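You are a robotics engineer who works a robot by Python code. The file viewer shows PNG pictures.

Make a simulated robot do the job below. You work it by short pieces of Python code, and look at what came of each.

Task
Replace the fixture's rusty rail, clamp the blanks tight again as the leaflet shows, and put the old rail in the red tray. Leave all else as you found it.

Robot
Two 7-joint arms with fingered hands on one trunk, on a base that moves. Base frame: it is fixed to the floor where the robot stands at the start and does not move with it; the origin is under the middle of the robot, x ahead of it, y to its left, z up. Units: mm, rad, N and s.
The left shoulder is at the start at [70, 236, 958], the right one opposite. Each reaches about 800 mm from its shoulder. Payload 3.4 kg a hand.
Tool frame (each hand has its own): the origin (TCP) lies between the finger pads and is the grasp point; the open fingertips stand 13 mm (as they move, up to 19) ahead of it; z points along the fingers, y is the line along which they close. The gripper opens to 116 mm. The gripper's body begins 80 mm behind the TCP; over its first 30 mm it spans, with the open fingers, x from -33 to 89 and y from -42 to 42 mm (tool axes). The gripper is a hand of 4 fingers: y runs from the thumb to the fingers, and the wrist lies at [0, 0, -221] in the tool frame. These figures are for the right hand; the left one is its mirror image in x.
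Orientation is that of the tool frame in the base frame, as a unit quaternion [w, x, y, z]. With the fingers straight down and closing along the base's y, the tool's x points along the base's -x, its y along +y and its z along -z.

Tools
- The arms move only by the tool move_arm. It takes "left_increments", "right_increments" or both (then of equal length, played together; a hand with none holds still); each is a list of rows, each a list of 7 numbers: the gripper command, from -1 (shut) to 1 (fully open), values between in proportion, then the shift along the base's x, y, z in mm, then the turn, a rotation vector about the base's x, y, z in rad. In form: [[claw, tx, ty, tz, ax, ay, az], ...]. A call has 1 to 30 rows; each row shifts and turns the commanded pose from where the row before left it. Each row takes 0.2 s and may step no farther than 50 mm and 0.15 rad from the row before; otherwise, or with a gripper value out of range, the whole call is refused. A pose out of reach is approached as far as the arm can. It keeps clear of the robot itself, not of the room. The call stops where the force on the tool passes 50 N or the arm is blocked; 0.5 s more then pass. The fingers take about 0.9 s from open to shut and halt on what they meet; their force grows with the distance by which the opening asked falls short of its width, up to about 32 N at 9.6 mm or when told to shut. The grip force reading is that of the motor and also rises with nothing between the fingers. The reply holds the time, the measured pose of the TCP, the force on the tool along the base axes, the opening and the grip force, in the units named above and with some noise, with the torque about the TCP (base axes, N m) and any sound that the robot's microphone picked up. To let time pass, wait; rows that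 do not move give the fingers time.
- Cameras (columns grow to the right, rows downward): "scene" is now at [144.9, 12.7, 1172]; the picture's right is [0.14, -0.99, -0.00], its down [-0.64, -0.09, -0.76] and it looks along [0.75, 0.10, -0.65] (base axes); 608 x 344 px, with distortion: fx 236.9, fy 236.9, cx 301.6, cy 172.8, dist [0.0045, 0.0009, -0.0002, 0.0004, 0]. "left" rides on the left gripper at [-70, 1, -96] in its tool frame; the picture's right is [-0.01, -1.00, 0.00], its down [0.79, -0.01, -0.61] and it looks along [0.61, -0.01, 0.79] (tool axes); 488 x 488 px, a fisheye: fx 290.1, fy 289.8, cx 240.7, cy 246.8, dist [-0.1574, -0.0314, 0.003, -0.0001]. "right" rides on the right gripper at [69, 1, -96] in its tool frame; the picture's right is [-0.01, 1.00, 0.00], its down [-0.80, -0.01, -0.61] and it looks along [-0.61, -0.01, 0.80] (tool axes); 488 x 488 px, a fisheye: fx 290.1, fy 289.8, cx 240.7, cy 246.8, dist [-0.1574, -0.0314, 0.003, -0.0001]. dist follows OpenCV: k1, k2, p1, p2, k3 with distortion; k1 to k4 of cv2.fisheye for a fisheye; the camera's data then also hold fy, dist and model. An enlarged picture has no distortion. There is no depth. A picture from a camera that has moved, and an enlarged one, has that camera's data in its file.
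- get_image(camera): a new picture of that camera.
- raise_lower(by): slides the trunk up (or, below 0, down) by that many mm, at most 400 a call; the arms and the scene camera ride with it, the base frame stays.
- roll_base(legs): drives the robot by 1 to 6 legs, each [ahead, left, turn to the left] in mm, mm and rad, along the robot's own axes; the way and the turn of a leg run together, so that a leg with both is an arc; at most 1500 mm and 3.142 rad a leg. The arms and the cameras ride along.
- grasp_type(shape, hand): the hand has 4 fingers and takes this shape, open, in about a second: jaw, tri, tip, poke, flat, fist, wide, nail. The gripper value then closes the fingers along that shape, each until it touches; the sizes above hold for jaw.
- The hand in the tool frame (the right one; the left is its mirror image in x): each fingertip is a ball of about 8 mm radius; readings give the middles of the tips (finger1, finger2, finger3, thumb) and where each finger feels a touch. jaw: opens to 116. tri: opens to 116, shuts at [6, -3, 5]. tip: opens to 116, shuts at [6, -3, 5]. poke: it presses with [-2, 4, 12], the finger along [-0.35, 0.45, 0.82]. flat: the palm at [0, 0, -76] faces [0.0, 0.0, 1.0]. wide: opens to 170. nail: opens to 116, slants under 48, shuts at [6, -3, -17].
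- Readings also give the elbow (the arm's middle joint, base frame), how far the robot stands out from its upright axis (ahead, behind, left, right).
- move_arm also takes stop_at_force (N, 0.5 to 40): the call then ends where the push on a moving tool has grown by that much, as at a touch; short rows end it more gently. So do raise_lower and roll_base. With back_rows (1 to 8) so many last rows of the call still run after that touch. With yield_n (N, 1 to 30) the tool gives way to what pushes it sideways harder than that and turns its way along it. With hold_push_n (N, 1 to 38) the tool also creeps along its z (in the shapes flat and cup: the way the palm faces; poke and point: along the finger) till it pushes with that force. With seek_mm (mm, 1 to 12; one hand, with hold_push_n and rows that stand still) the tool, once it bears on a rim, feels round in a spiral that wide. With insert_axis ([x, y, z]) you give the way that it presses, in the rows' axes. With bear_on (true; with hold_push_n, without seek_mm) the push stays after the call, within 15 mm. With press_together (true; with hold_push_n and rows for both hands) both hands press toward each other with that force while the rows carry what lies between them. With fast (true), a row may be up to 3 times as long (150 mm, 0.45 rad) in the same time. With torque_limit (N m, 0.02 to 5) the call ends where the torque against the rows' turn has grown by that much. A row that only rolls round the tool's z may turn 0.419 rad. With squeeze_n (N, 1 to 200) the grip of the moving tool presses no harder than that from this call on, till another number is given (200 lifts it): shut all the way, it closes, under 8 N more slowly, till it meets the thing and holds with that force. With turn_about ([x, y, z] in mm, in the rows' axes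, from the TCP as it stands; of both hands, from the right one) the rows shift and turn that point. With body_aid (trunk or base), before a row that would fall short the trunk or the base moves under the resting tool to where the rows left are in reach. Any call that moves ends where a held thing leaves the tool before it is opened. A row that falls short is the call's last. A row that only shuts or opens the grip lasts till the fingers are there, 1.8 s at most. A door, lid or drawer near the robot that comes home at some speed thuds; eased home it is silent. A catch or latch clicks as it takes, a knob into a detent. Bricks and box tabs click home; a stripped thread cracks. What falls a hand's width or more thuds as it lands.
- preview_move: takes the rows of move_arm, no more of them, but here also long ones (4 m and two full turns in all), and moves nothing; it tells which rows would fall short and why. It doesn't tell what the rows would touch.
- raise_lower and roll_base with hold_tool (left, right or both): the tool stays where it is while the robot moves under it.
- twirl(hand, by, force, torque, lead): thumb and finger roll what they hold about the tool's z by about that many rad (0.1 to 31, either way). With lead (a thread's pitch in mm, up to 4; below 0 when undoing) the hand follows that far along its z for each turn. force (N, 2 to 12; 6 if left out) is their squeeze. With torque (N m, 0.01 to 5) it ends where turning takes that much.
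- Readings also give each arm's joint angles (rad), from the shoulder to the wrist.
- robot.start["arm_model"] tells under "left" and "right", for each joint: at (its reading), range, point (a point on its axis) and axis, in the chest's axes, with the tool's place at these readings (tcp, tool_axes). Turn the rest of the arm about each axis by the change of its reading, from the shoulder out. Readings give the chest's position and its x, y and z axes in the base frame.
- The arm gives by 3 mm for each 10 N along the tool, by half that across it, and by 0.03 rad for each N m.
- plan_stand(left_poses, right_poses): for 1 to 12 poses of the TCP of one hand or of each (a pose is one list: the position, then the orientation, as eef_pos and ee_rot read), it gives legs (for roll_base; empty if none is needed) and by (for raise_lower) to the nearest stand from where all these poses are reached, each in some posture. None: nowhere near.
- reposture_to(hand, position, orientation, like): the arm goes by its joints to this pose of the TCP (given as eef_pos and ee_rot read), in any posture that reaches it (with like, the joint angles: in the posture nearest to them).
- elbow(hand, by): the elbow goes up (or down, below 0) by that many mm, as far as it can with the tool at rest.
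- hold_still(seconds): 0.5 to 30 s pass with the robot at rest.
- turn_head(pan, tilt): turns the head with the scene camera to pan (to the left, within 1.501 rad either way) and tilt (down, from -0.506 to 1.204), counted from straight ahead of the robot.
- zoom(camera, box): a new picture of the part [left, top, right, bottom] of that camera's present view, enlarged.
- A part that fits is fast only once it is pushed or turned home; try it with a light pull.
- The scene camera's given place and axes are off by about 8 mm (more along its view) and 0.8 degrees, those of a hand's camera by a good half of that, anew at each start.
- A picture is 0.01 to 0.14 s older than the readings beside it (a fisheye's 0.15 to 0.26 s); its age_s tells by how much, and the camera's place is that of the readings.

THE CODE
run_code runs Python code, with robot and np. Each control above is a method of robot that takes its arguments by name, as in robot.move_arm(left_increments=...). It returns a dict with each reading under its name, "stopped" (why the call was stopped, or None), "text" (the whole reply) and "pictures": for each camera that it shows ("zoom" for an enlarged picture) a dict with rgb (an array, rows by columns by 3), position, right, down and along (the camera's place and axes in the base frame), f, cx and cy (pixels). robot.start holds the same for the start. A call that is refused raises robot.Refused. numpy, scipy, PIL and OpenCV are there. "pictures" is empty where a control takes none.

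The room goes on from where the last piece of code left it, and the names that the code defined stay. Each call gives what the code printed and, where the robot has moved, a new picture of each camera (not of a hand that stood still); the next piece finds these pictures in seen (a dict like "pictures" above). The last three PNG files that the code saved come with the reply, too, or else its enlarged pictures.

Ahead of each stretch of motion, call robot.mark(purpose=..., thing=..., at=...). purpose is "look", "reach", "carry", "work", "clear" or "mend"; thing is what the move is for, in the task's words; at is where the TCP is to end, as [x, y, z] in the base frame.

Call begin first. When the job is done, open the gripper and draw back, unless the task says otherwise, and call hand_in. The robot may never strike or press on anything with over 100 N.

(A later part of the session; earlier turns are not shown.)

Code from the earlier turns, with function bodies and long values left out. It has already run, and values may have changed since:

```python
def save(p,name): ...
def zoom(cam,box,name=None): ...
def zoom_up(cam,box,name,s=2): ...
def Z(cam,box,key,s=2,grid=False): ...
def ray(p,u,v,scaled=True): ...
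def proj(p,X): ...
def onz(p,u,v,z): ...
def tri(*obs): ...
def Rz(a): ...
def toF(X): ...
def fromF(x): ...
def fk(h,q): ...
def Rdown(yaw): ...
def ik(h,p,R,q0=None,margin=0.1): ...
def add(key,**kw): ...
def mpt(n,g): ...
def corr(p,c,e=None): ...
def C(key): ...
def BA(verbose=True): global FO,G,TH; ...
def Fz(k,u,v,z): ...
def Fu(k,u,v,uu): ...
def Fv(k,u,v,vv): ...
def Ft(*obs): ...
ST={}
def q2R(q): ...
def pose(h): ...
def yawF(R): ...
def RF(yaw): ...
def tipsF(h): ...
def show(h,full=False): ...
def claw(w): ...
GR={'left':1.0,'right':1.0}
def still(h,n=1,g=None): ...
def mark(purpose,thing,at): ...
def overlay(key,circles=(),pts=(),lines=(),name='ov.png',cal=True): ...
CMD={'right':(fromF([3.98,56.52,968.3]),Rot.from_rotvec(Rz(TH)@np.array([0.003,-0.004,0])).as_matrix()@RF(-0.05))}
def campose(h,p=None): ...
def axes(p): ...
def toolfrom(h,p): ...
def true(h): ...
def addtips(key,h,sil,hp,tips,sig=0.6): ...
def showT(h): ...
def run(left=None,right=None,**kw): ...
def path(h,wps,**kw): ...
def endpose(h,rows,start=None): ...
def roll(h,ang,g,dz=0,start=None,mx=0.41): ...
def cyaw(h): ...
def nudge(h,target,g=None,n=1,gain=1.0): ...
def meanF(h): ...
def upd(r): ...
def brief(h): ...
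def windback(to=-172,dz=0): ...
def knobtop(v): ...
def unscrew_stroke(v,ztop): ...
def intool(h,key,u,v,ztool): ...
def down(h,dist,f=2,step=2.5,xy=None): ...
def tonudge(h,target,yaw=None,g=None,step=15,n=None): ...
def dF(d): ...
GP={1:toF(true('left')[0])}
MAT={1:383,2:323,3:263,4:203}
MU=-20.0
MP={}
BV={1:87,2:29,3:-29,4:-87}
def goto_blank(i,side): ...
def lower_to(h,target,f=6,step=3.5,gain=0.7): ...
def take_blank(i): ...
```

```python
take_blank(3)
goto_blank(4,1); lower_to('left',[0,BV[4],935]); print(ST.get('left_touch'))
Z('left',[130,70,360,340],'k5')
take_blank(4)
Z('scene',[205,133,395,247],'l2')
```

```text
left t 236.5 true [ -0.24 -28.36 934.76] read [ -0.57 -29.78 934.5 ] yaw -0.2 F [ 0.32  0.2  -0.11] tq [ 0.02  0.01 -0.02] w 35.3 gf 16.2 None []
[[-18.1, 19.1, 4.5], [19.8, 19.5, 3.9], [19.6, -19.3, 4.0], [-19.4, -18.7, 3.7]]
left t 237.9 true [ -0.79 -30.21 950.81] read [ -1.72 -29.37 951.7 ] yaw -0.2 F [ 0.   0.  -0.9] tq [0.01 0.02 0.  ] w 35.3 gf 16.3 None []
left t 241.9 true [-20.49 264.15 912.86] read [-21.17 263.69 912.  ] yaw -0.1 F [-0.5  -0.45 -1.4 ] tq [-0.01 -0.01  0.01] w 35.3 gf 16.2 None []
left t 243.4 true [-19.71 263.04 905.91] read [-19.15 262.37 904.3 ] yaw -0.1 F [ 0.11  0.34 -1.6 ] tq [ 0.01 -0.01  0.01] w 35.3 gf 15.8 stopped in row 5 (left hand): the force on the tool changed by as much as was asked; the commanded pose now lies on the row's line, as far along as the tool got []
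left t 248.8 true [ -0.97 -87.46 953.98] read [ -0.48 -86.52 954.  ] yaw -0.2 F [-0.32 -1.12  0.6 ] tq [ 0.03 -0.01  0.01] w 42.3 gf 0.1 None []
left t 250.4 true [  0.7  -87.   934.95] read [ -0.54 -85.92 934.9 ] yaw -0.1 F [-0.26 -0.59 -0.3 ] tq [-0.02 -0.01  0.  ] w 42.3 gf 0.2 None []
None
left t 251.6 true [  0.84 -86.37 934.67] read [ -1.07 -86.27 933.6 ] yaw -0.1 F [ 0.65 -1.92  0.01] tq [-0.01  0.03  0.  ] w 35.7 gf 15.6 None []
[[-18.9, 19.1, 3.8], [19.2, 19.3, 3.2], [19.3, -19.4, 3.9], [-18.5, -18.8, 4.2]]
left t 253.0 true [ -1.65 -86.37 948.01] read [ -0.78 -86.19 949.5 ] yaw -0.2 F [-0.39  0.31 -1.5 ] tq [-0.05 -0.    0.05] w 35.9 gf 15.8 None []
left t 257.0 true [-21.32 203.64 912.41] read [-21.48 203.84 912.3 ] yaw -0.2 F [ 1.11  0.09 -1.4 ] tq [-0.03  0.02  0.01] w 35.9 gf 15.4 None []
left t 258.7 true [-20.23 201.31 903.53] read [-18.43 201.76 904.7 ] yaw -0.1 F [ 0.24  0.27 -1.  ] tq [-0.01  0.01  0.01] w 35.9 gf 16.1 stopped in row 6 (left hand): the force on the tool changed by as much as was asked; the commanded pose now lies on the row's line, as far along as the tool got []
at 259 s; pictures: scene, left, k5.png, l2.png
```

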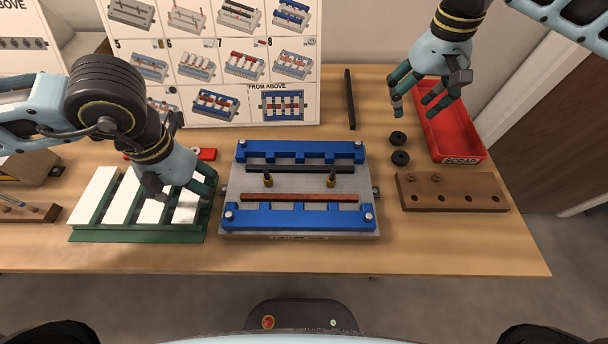

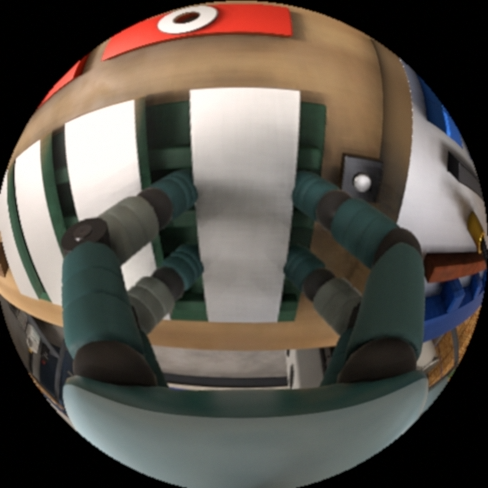

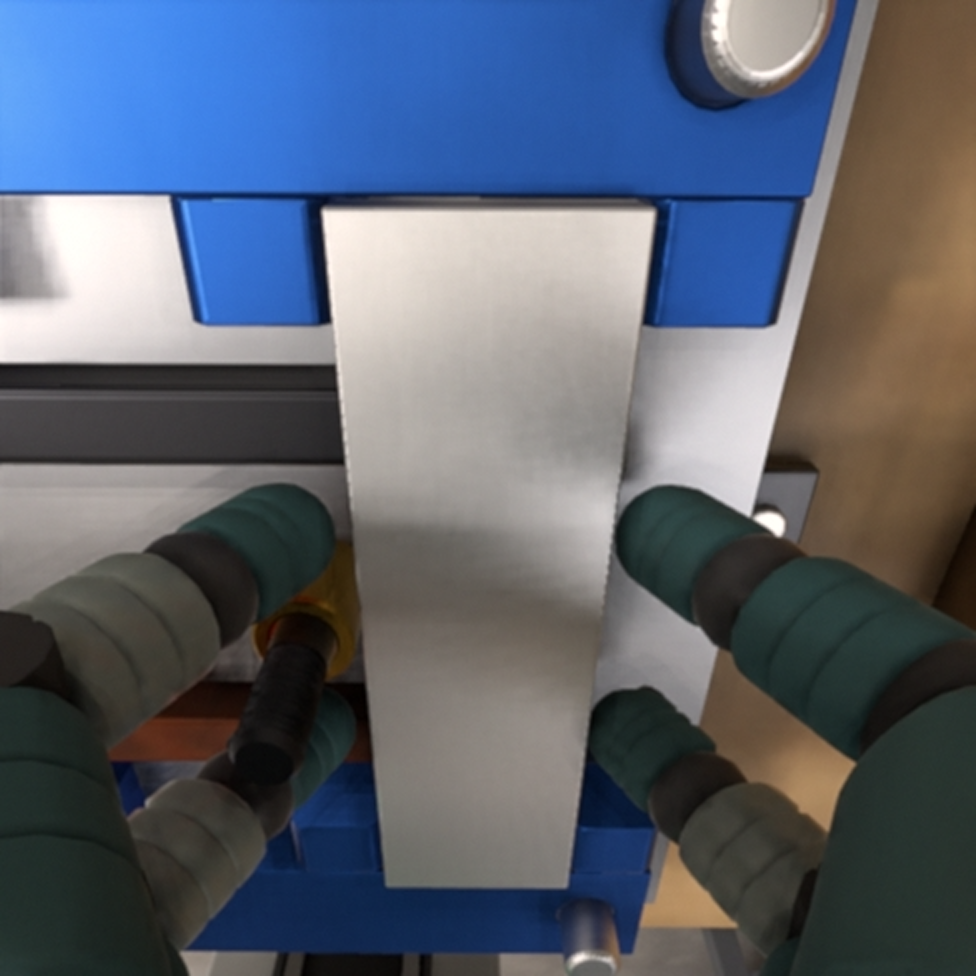

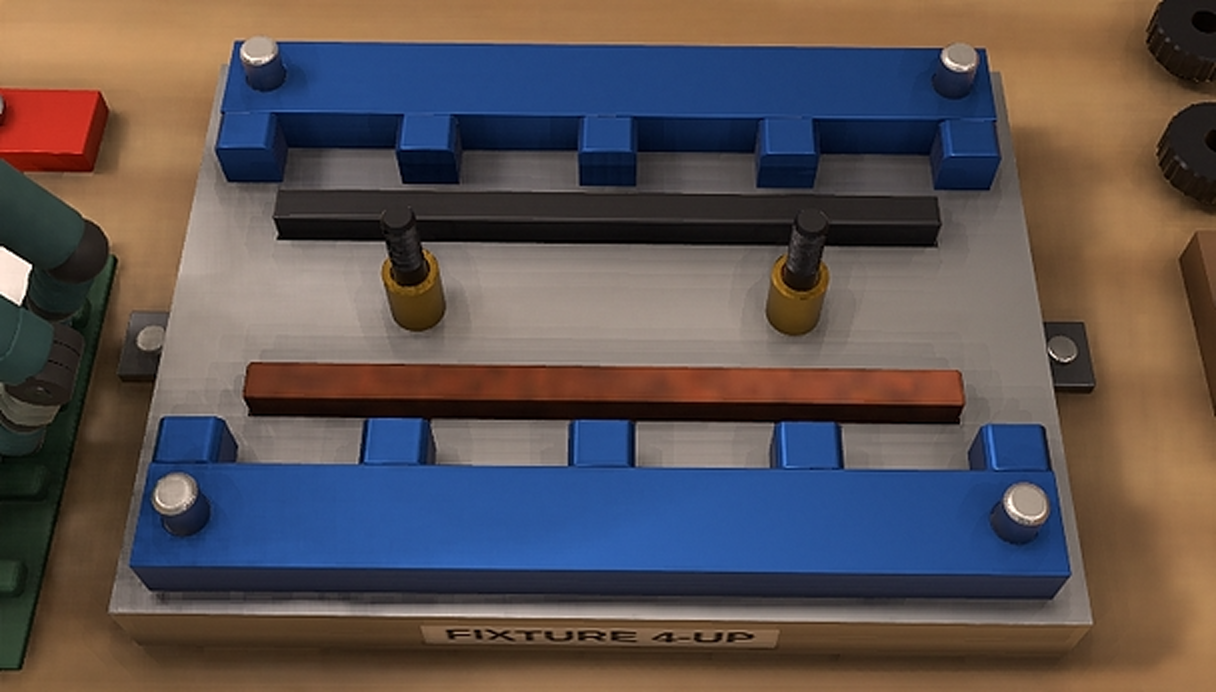

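```python
rc=[Fz('l2',*p,921.8) for p in [(248,363),(243,399),(961,371),(964,406)]]; print(rc,np.mean(rc,0))
rb=[Fz('l2',*p,921.8) for p in [(279,190),(274,218),(937,197),(941,225)]]; print(rb,np.mean(rb,0))
print('teeth',[Fz('l2',*p,929) for p in [(570,421),(634,421),(362,419),(434,419),(775,423),(842,423)]],[Fz('l2',*p,929) for p in [(500,465),(700,468)]])
RU=np.mean(rc,0)[0]
mark('reach','rusty rail',[RU+0.8,0,924])
rows=path('right',[[40,-80,1000],[RU+0.8,0,995],[RU+0.8,0,950]],yaw=90,g=claw(17),rad=30,rs=(0,0.8),n=16)
print(robot.preview_move(right_increments=rows)['text'])
run(right=rows); brief('right'); print(ST['right_fingertips'])
Z('right',[130,100,360,330],'m1'); Z('scene',[250,160,351,225],'m2')
```

```text
[array([-26.34, 104.72, 921.8 ]), array([-38.06, 104.42, 921.8 ]), array([ -26.42, -104.57,  921.8 ]), array([ -37.77, -104.1 ,  921.8 ])] [-32.15   0.12 921.8 ]
[array([ 35.37, 104.14, 921.8 ]), array([ 24.73, 104.23, 921.8 ]), array([  35.3 , -104.21,  921.8 ]), array([  24.72, -104.31,  921.8 ])] [ 30.03  -0.04 921.8 ]
teeth [array([-47.32,   9.29, 929.  ]), array([-47.11,  -8.72, 929.  ]), array([-47.42,  67.88, 929.  ]), array([-47.17,  47.61, 929.  ]), array([-47.24, -48.39, 929.  ]), array([-47.01, -67.24, 929.  ])] [array([-60.92,  28.25, 929.  ]), array([-61.14, -27.02, 929.  ])]
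every row is in reach
right fingertips at the last pose, as now bent (base frame): [[582.0, 22.0, 946.0], [593.0, 59.0, 946.0], [649.0, 44.0, 946.0], [639.0, 7.0, 946.0]]
right t 263.1 true [-31.76   0.39 948.31] read [-30.85   0.68 950.  ] yaw 89.9 F [ 0.15 -0.17 -0.2 ] tq [-0.   -0.03  0.02] w 15.7 gf 0.0 None []
[[18.6, 16.5, 5.0], [-19.3, 15.6, 5.5], [-19.1, -17.1, 4.2], [19.5, -17.0, 4.3]]
at 263 s; pictures: scene, right, m1.png, m2.png
```

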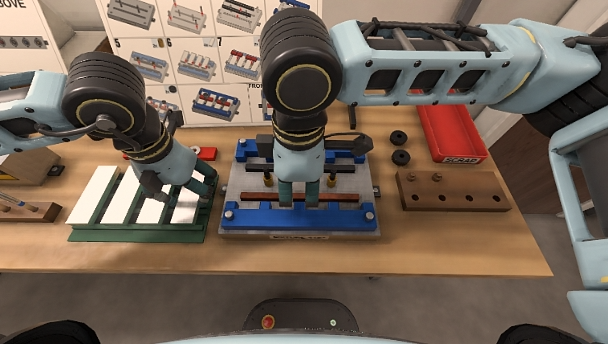

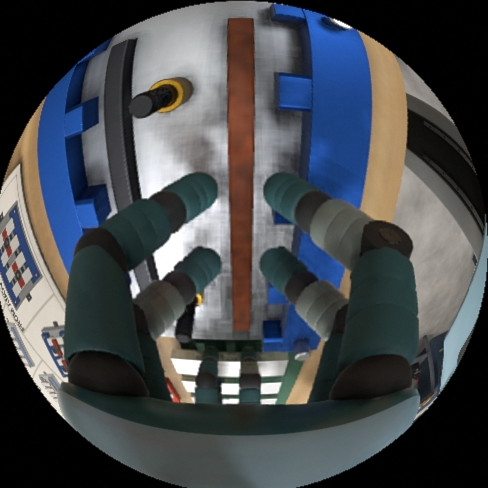

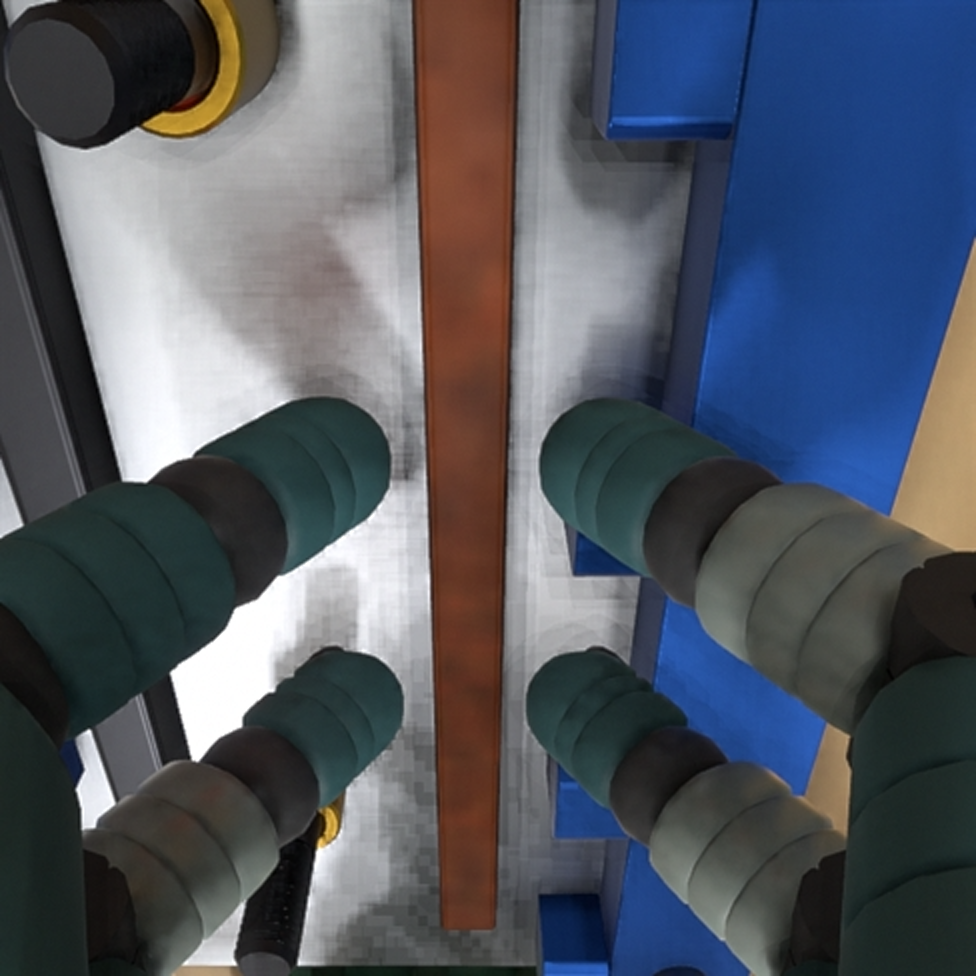

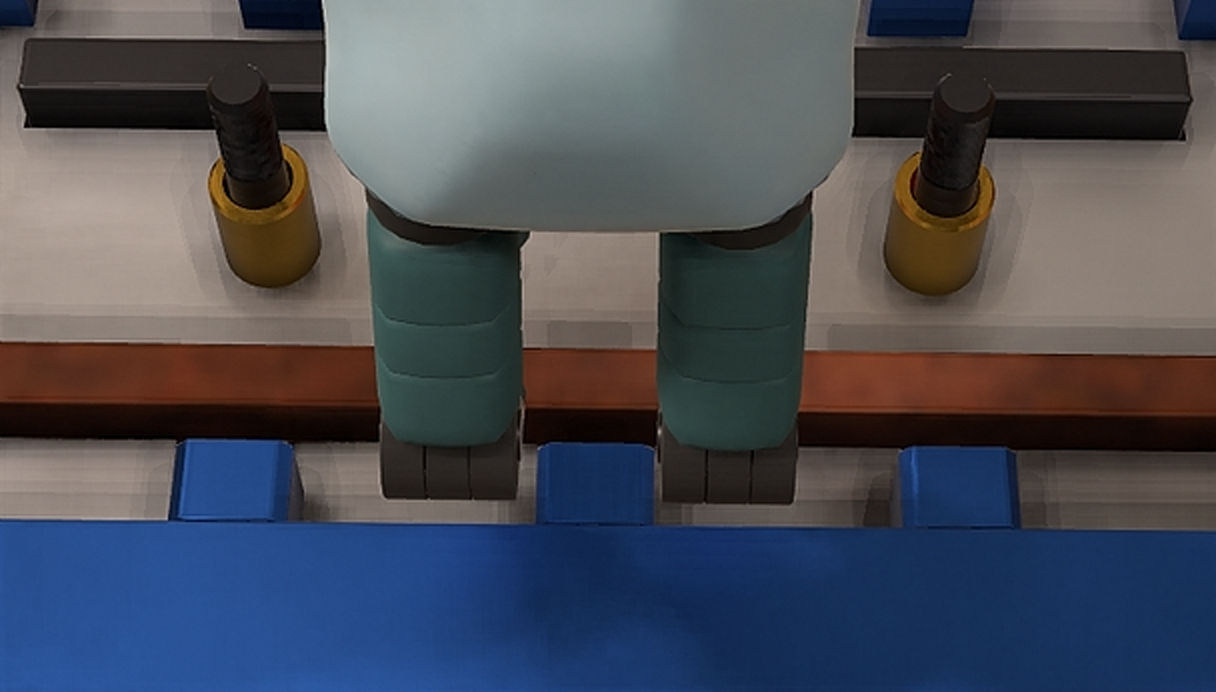

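```python
print([Fz('m1',*p,921.8) for p in [(413,10),(519,10),(442,928),(496,928)]])
lower_to('right',[-30.6,0,924.2],f=6,step=3.5); print(ST['right_fingertips'],ST.get('right_touch'))
Z('right',[130,100,360,330],'m1')
```

```text
[array([-26.76, -60.85, 921.8 ]), array([-38.16, -60.8 , 921.8 ]), array([-26.83, 100.25, 921.8 ]), array([-38.29, 100.27, 921.8 ])]
right t 264.8 true [-29.48  -0.92 927.12] read [-30.9   -0.68 926.5 ] yaw 90.0 F [ 0.42 -0.4   0.4 ] tq [0.01 0.05 0.01] w 15.6 gf 0.0 None []
[[18.7, 15.8, 5.3], [-19.3, 15.6, 5.5], [-19.1, -17.1, 4.2], [19.5, -17.0, 4.3]] [[18.5, 29.9, -1.8], None, None, None]
at 265 s; pictures: scene, right, m1.png
```

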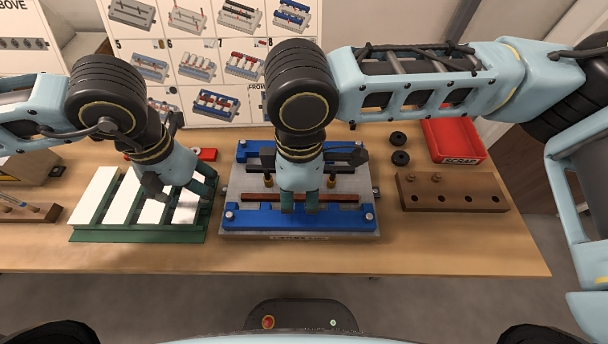

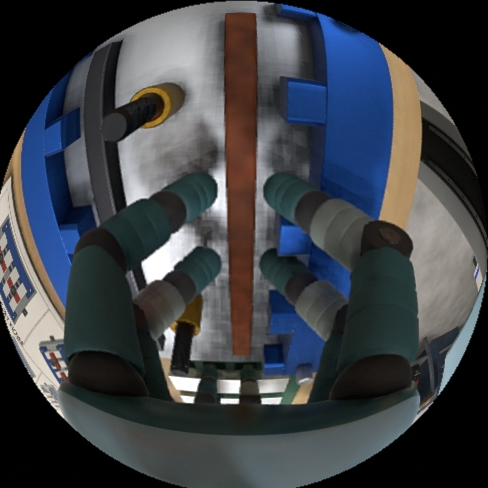

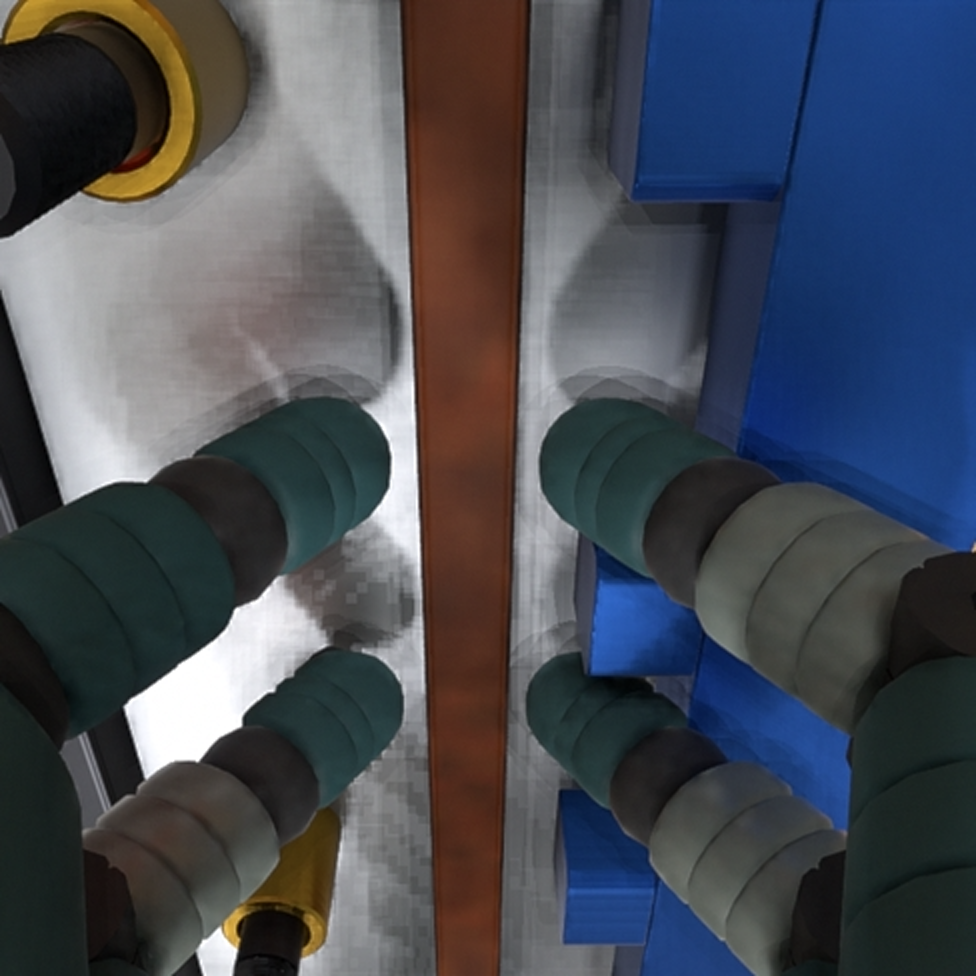

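```python
run(right=[[GR['right'],*dF([0.3,0.2,-1.3]),0,0,0]]*4+still('right',2)); brief('right'); print(ST['right_fingertips'],ST.get('right_touch'))
Z('right',[130,100,360,330],'m1')
print([Fz('m1',*p,921) for p in [(403,10),(530,10),(436,970),(502,970)]])
```

```text
right t 266.2 true [-28.8    1.27 924.4 ] read [-29.68   1.3  924.7 ] yaw 89.9 F [ 2.02 -1.62  7.91] tq [-0.04  0.22  0.02] w 16.2 gf 0.0 None []
[[18.8, 16.4, 4.4], [-20.0, 15.6, 3.8], [-19.1, -17.1, 4.2], [18.6, -15.4, 5.6]] [[19.5, 32.8, -6.2], [-18.8, 31.3, -6.2], None, [19.2, -17.6, 14.7]]
[array([-24.09, -61.19, 921.  ]), array([-35.16, -61.13, 921.  ]), array([-23.59,  81.38, 921.  ]), array([-35.45,  81.43, 921.  ])]
at 266 s; pictures: scene, right, m1.png
```

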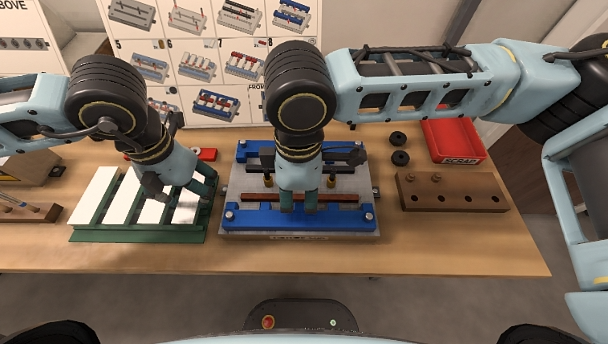

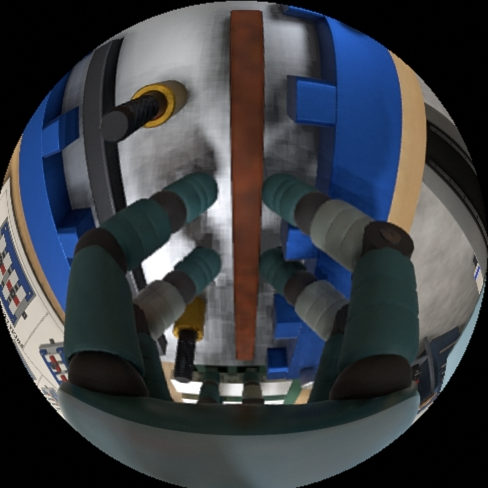

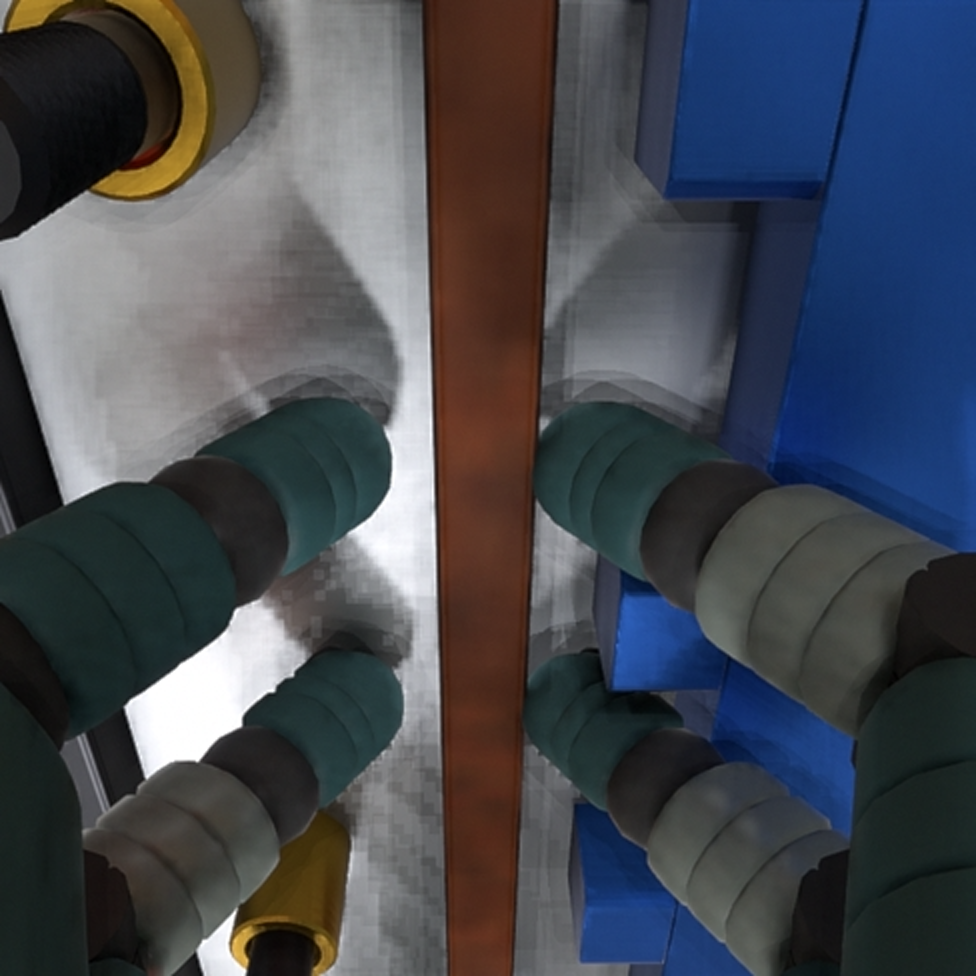

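```python
run(right=[[-1,*dF([-1,0,0.8]),0,0,0]]+still('right',2,-1),squeeze_n=22); brief('right'); print(ST['right_fingertips'],ST.get('right_touch'))
Z('right',[130,100,360,330],'m1')
assert ST['right_grip_width']>4
OLD=[135,-20]
mark('carry','rusty rail',[*OLD,902])
run(right=[[-1,*dF([-0.7,0,3]),0,0,0]]*2+[[-1,0,0,4,0,0,0]]*4); brief('right'); print(ST['right_fingertips'],ST.get('right_touch'))
Z('right',[130,100,360,330],'m3'); Z('scene',[225,160,376,245],'m2')
```

```text
right t 267.4 true [-28.84   0.22 923.23] read [-28.13   0.17 924.4 ] yaw 89.9 F [ 4.15 -0.08  4.93] tq [ 0.04 -0.04  0.03] w 8.3 gf 21.9 None []
[[18.7, 13.8, 2.6], [-18.7, 11.8, 3.8], [-18.6, -8.9, 3.4], [18.6, -9.0, 4.6]] [[18.1, 7.6, 3.6], [-19.2, 8.4, 3.4], [-18.3, -3.9, 5.0], [19.4, -4.7, 4.2]]
right t 269.0 true [-32.15  -1.   944.21] read [-31.77   0.22 943.2 ] yaw 89.8 F [-0.28 -0.49 -4.7 ] tq [-0.01 -0.01 -0.02] w 8.6 gf 22.3 None []
[[18.7, 13.8, 2.6], [-18.7, 11.8, 3.8], [-19.3, -8.0, 4.0], [18.9, -7.3, 4.0]] [[18.9, 9.0, 2.6], [-19.2, 8.0, 4.0], [-19.1, -4.6, 3.6], [19.2, -4.0, 5.2]]
at 269 s; pictures: scene, right, m1.png, m3.png, m2.png
```

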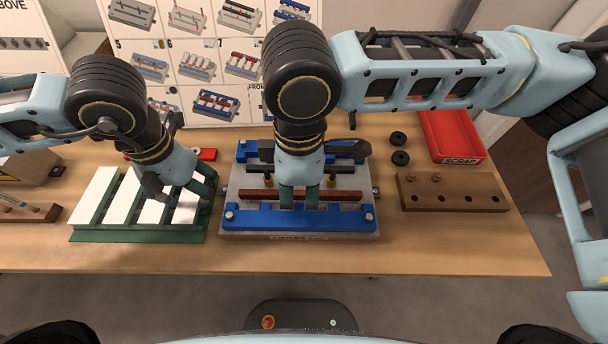

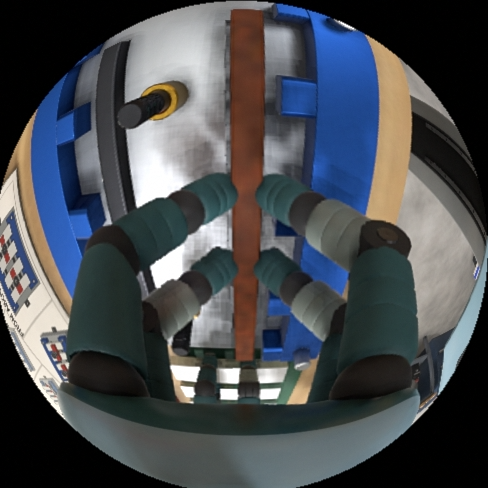

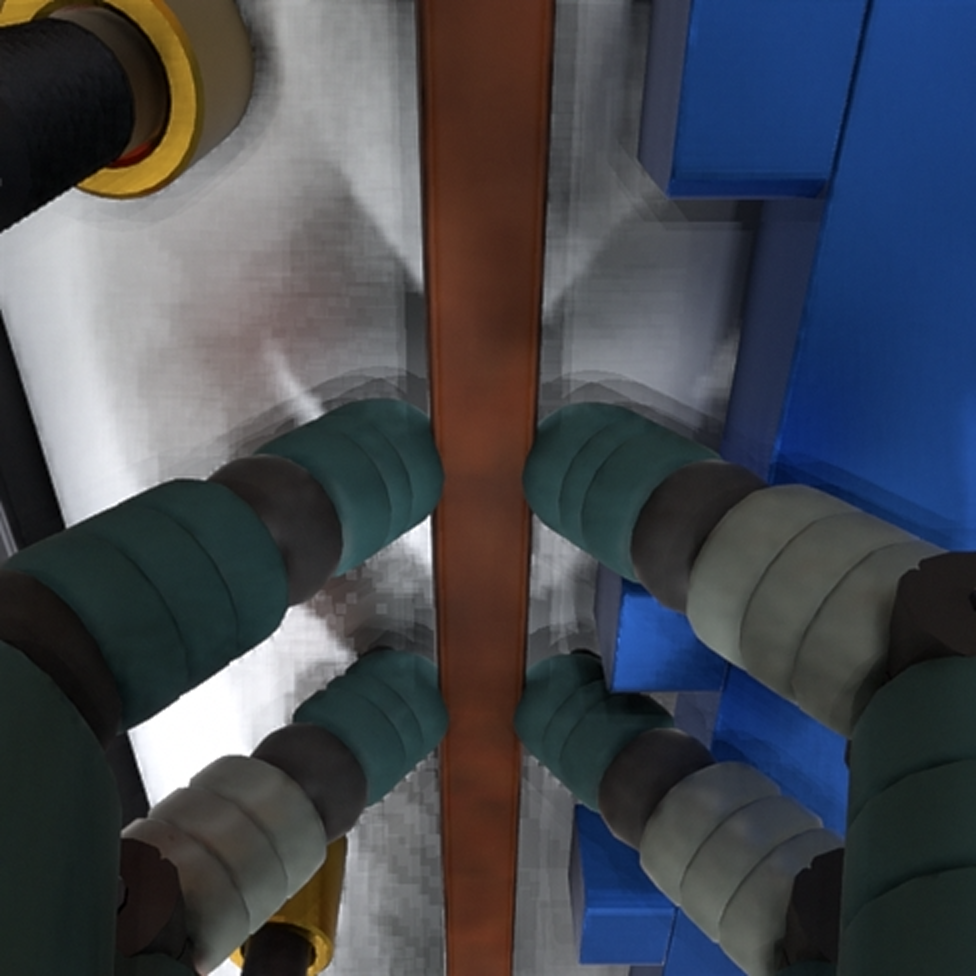

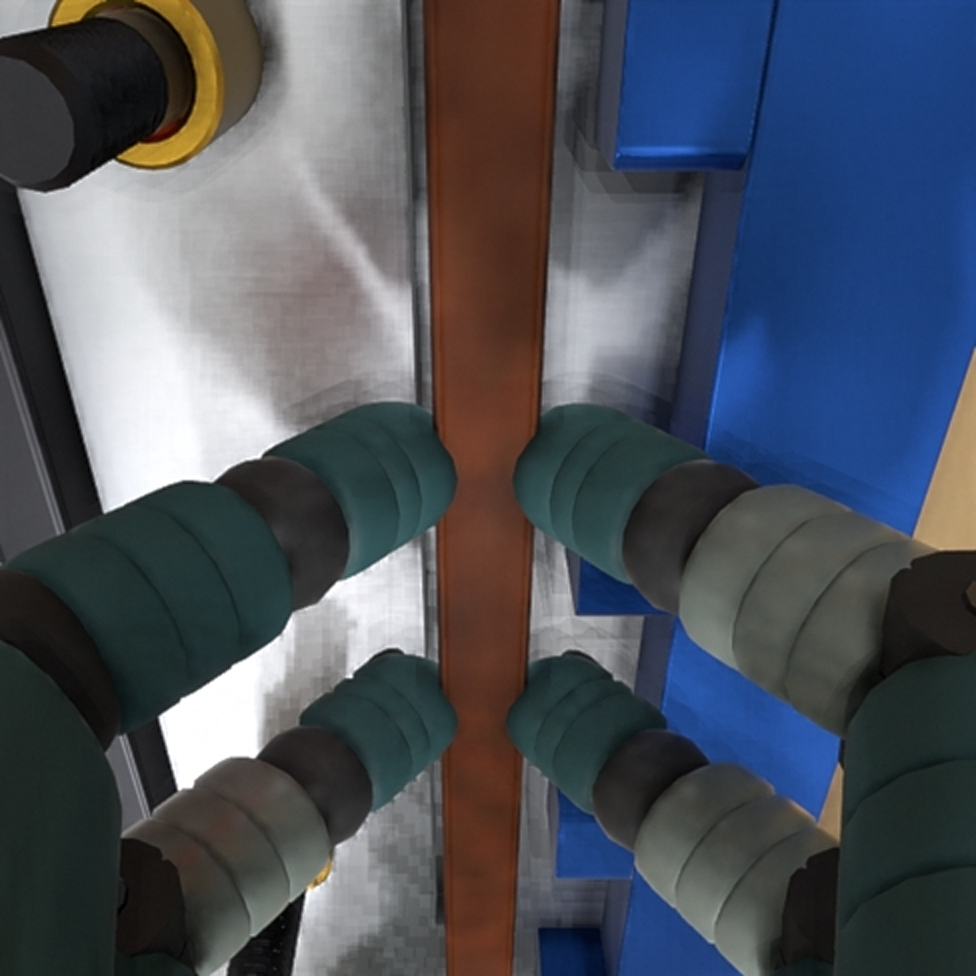

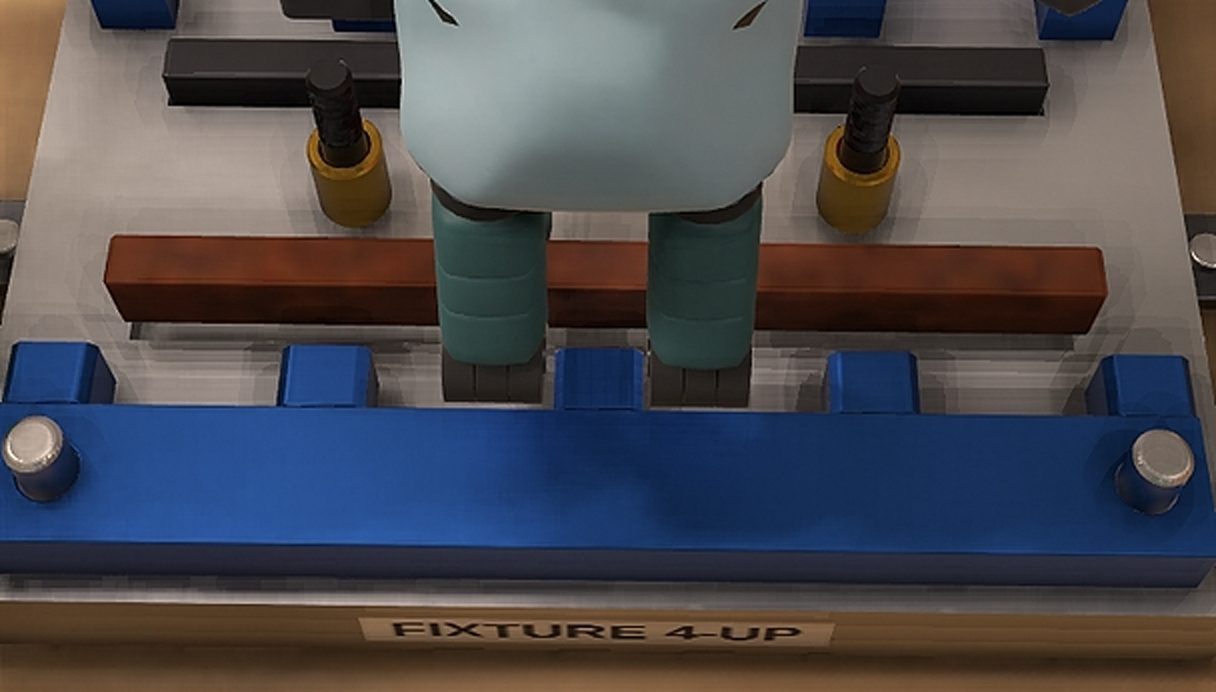

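```python
Z('right',[200,165,290,290],'m4')
upd(robot.hold_still(seconds=0.5)); brief('right'); print(ST['right_fingertips'],ST.get('right_touch'))
Z('right',[200,165,290,290],'m5'); Z('scene',[225,160,376,245],'m6')
print(Fu('m2',105,281,-39.5),Fu('m2',1106,293,-39.5),Fu('m2',120,320,-39.5),Fu('m2',112,236,-28))
```

```text
right t 269.5 true [-32.15  -1.03 944.09] read [-31.77   0.22 943.1 ] yaw 89.8 F [-0.31 -0.06 -3.8 ] tq [ 0.01 -0.02  0.01] w 8.6 gf 22.1 None []
[[18.7, 13.8, 2.6], [-18.7, 11.8, 3.8], [-19.3, -8.0, 4.0], [18.9, -7.3, 4.0]] [[19.2, 7.7, 3.2], [-19.0, 8.2, 3.9], [-18.5, -4.4, 4.5], [18.7, -3.5, 4.2]]
[-39.5  103.66 941.48] [ -39.5  -105.53  941.16] [-39.5  104.51 923.07] [-28.   104.28 940.  ]
at 270 s; pictures: scene, m4.png, m5.png, m6.png
```

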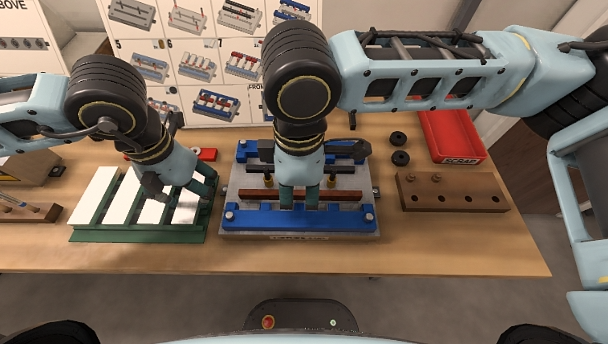

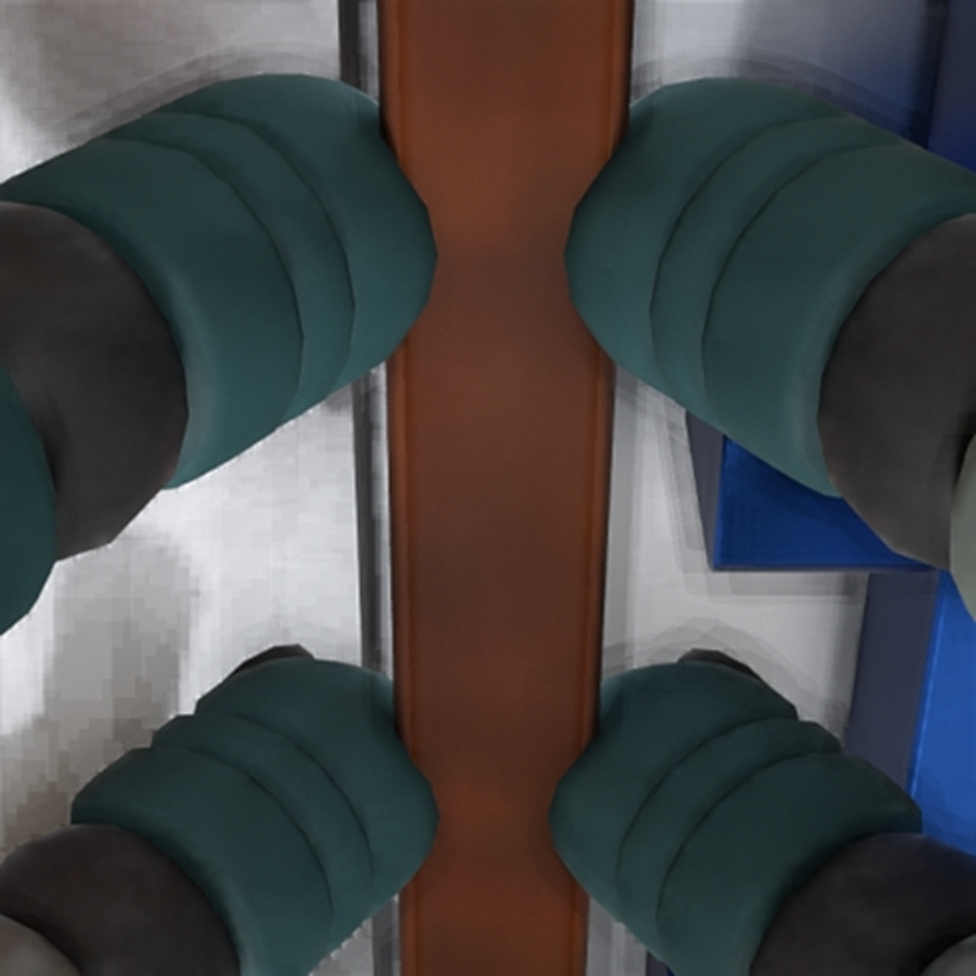

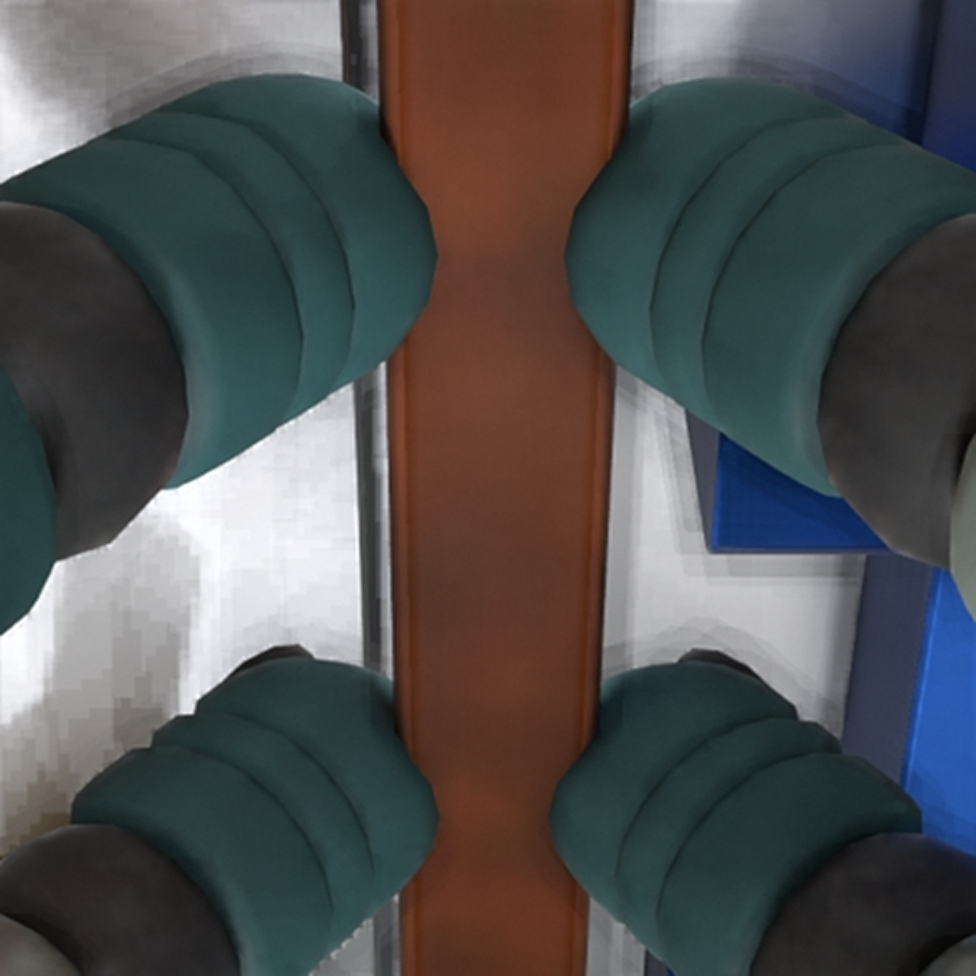

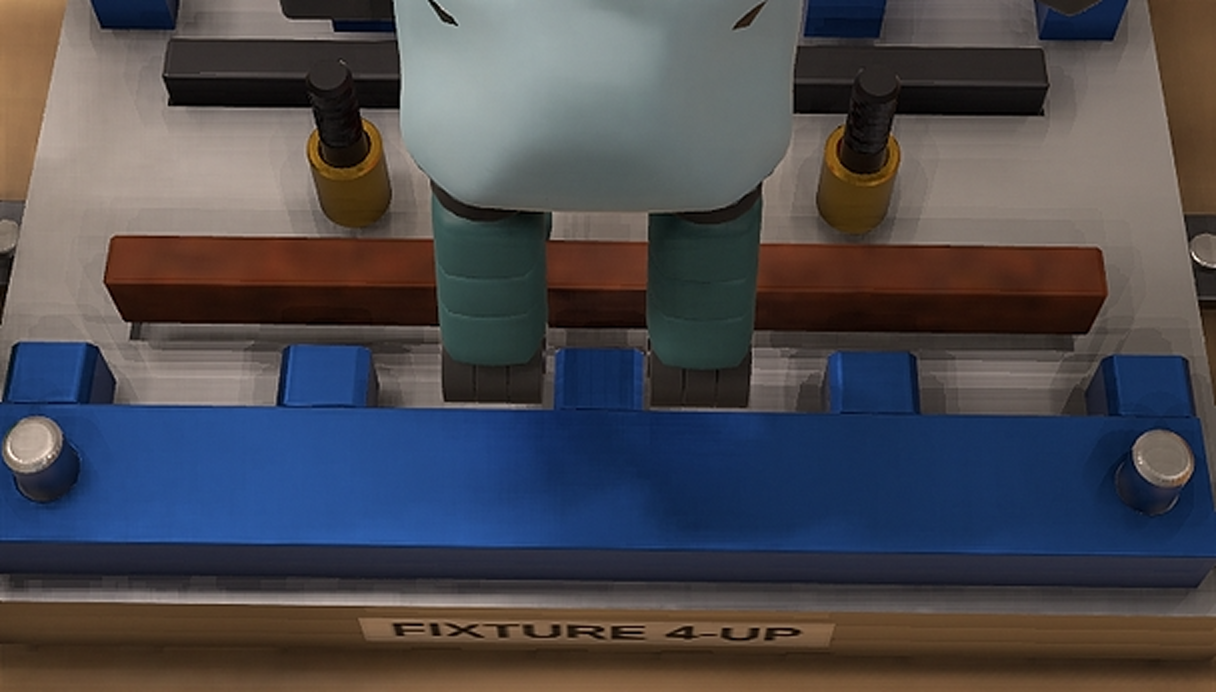

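```python
OLD=[268,-207]
mark('carry','rusty rail',[*OLD,901.3])
rows=path('right',[[-32,0,1003],[120,-150,1000],[OLD[0],OLD[1],975],[*OLD,909]],yaw=0,rad=40,rs=(0.25,0.78),n=30)
print(robot.preview_move(right_increments=rows)['text'], max(np.linalg.norm(r[1:4]) for r in rows), max(np.linalg.norm(r[4:]) for r in rows))
run(right=rows); brief('right'); print(ST['right_fingertips'],ST.get('right_touch'),ST['right_joint angles'])
down('right',14,f=3); brief('right'); OLDp=toF(true('right')[0])
Z('scene',[330,50,500,170],'n1')
```

```text
every row is in reach
right fingertips at the last pose, as now bent (base frame): [[836.0, -228.0, 907.0], [873.0, -238.0, 906.0], [867.0, -258.0, 906.0], [830.0, -248.0, 906.0]] 23.71658303573284 0.09879222181099986
right t 276.3 true [ 269.24 -206.64  909.89] read [ 269.45 -206.62  909.7 ] yaw 0.2 F [-0.64  0.45 -4.2 ] tq [-0.04 -0.02 -0.03] w 8.6 gf 21.6 None []
[[18.7, 13.8, 2.6], [-18.7, 11.8, 3.8], [-19.3, -8.0, 4.0], [18.9, -7.3, 4.0]] [[18.6, 7.9, 2.7], [-18.4, 8.1, 3.1], [-18.6, -3.8, 3.6], [19.2, -4.5, 4.0]] [1.613, 0.403, -1.553, 0.862, 1.58, -1.618, -1.107]
right t 278.0 true [ 266.84 -208.05  901.01] read [ 268.76 -207.12  900.8 ] yaw 0.2 F [ 0.43  0.32 -4.3 ] tq [-0.02 -0.01  0.  ] w 8.6 gf 21.9 stopped in row 6 (right hand): the force on the tool changed by as much as was asked; the commanded pose now lies on the row's line, as far along as the tool got []
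at 278 s; pictures: scene, right, n1.png
```

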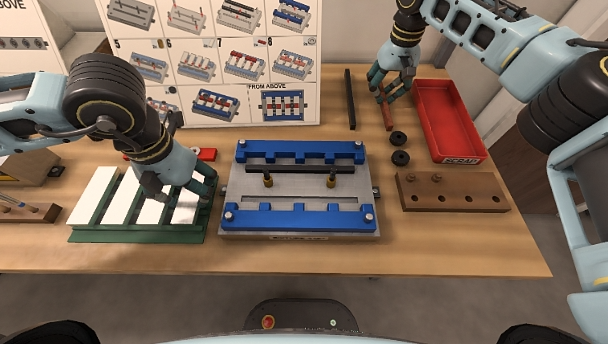

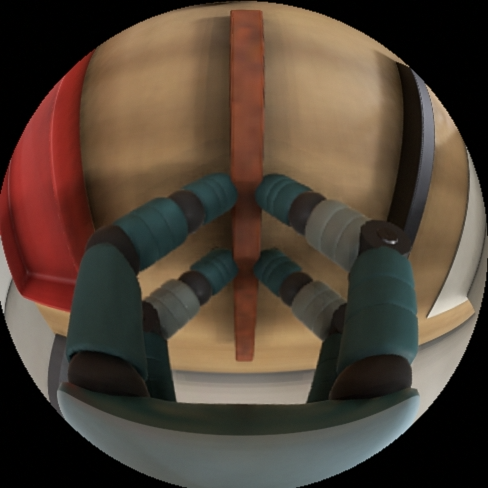

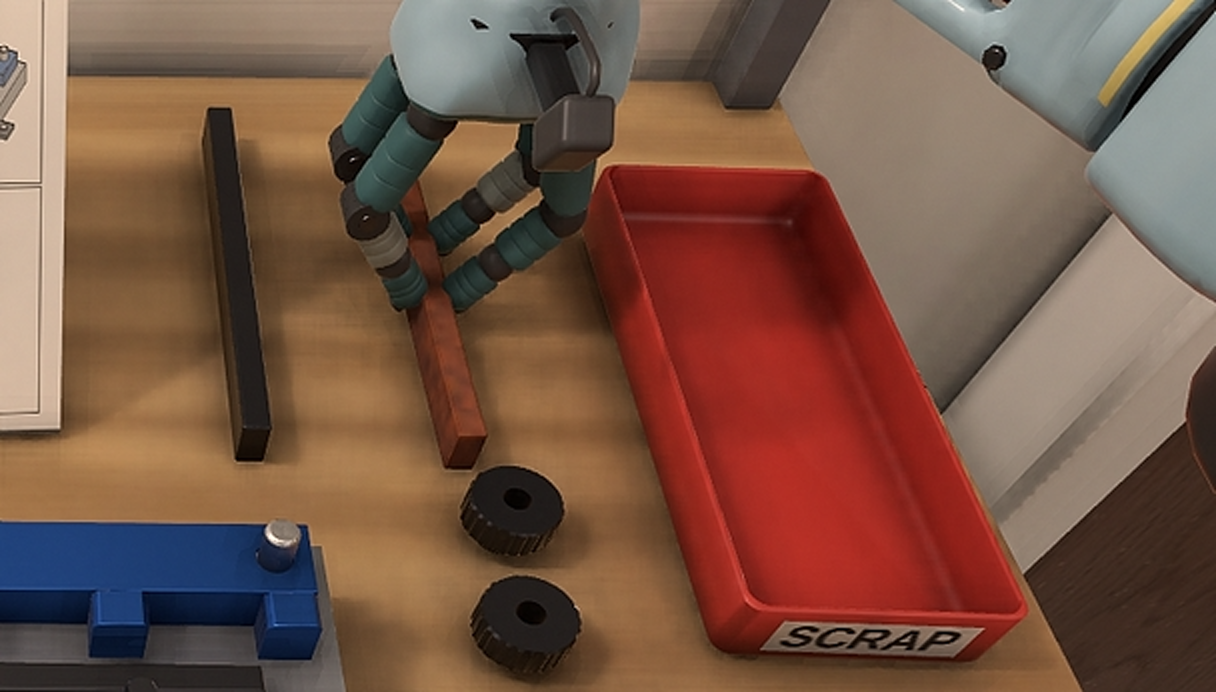

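```python
for z in [898.3,899.3]:
    nr=[Fz('n1',*p,z) for p in [(241,429),(271,429),(208,108),(231,108)]]; print(nr,np.mean(nr,0))
print(Fz('n1',235,460,879.8),Fz('n1',264,461,879.8))
Z('scene',[232,180,333,237],'n2'); Z('scene',[275,180,376,237],'n3')
nr=np.array([Fz('n1',*p,898.6) for p in [(241,429),(271,429),(208,108),(231,108)]]); NC=nr.mean(0); dd=nr[2:].mean(0)-nr[:2].mean(0); NY=np.degrees(np.arctan2(dd[1],dd[0])); print(NC,NY,np.linalg.norm(dd))
mark('clear','rusty rail',[*OLD,930])
run(right=[[-1,0,0,-0.8,0,0,0],[claw(26),0,0,0,0,0,0]])
mark('reach','new rail',[NC[0],NC[1],900])
rows=path('right',[[OLD[0],OLD[1]+1,940],[NC[0],NC[1],945],[NC[0],NC[1],920]],yaw=NY,rad=20,step=30)
print(robot.preview_move(right_increments=rows)['text'])
run(right=rows+still('right',1)); brief('right')
Z('right',[150,5,330,380],'n4')
```

```text
[array([ 165.01, -114.77,  898.3 ]), array([ 165.17, -126.7 ,  898.3 ]), array([ 374.82, -119.99,  898.3 ]), array([ 374.98, -131.04,  898.3 ])] [ 270.   -123.13  898.3 ]
[array([ 164.05, -114.5 ,  899.3 ]), array([ 164.2, -126.4,  899.3]), array([ 373.32, -119.71,  899.3 ]), array([ 373.48, -130.72,  899.3 ])] [ 268.76 -122.83  899.3 ]
[ 165.61 -115.66  879.8 ] [ 165.22 -127.47  879.8 ]
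[ 269.63 -123.04  898.6 ] -1.304943454448286 209.70159524688745
every row is in reach
right fingertips at the last pose, as now bent (base frame): [[862.0, -138.0, 916.0], [898.0, -149.0, 915.0], [886.0, -190.0, 916.0], [849.0, -179.0, 916.0]]
right t 281.1 true [ 267.44 -122.04  921.74] read [ 270.1  -121.93  921.8 ] yaw -1.7 F [ 0.18 -0.68 -0.6 ] tq [ 0.03 -0.04 -0.04] w 27.0 gf 0.0 None []
at 281 s; pictures: scene, right, n2.png, n3.png, n4.png
```

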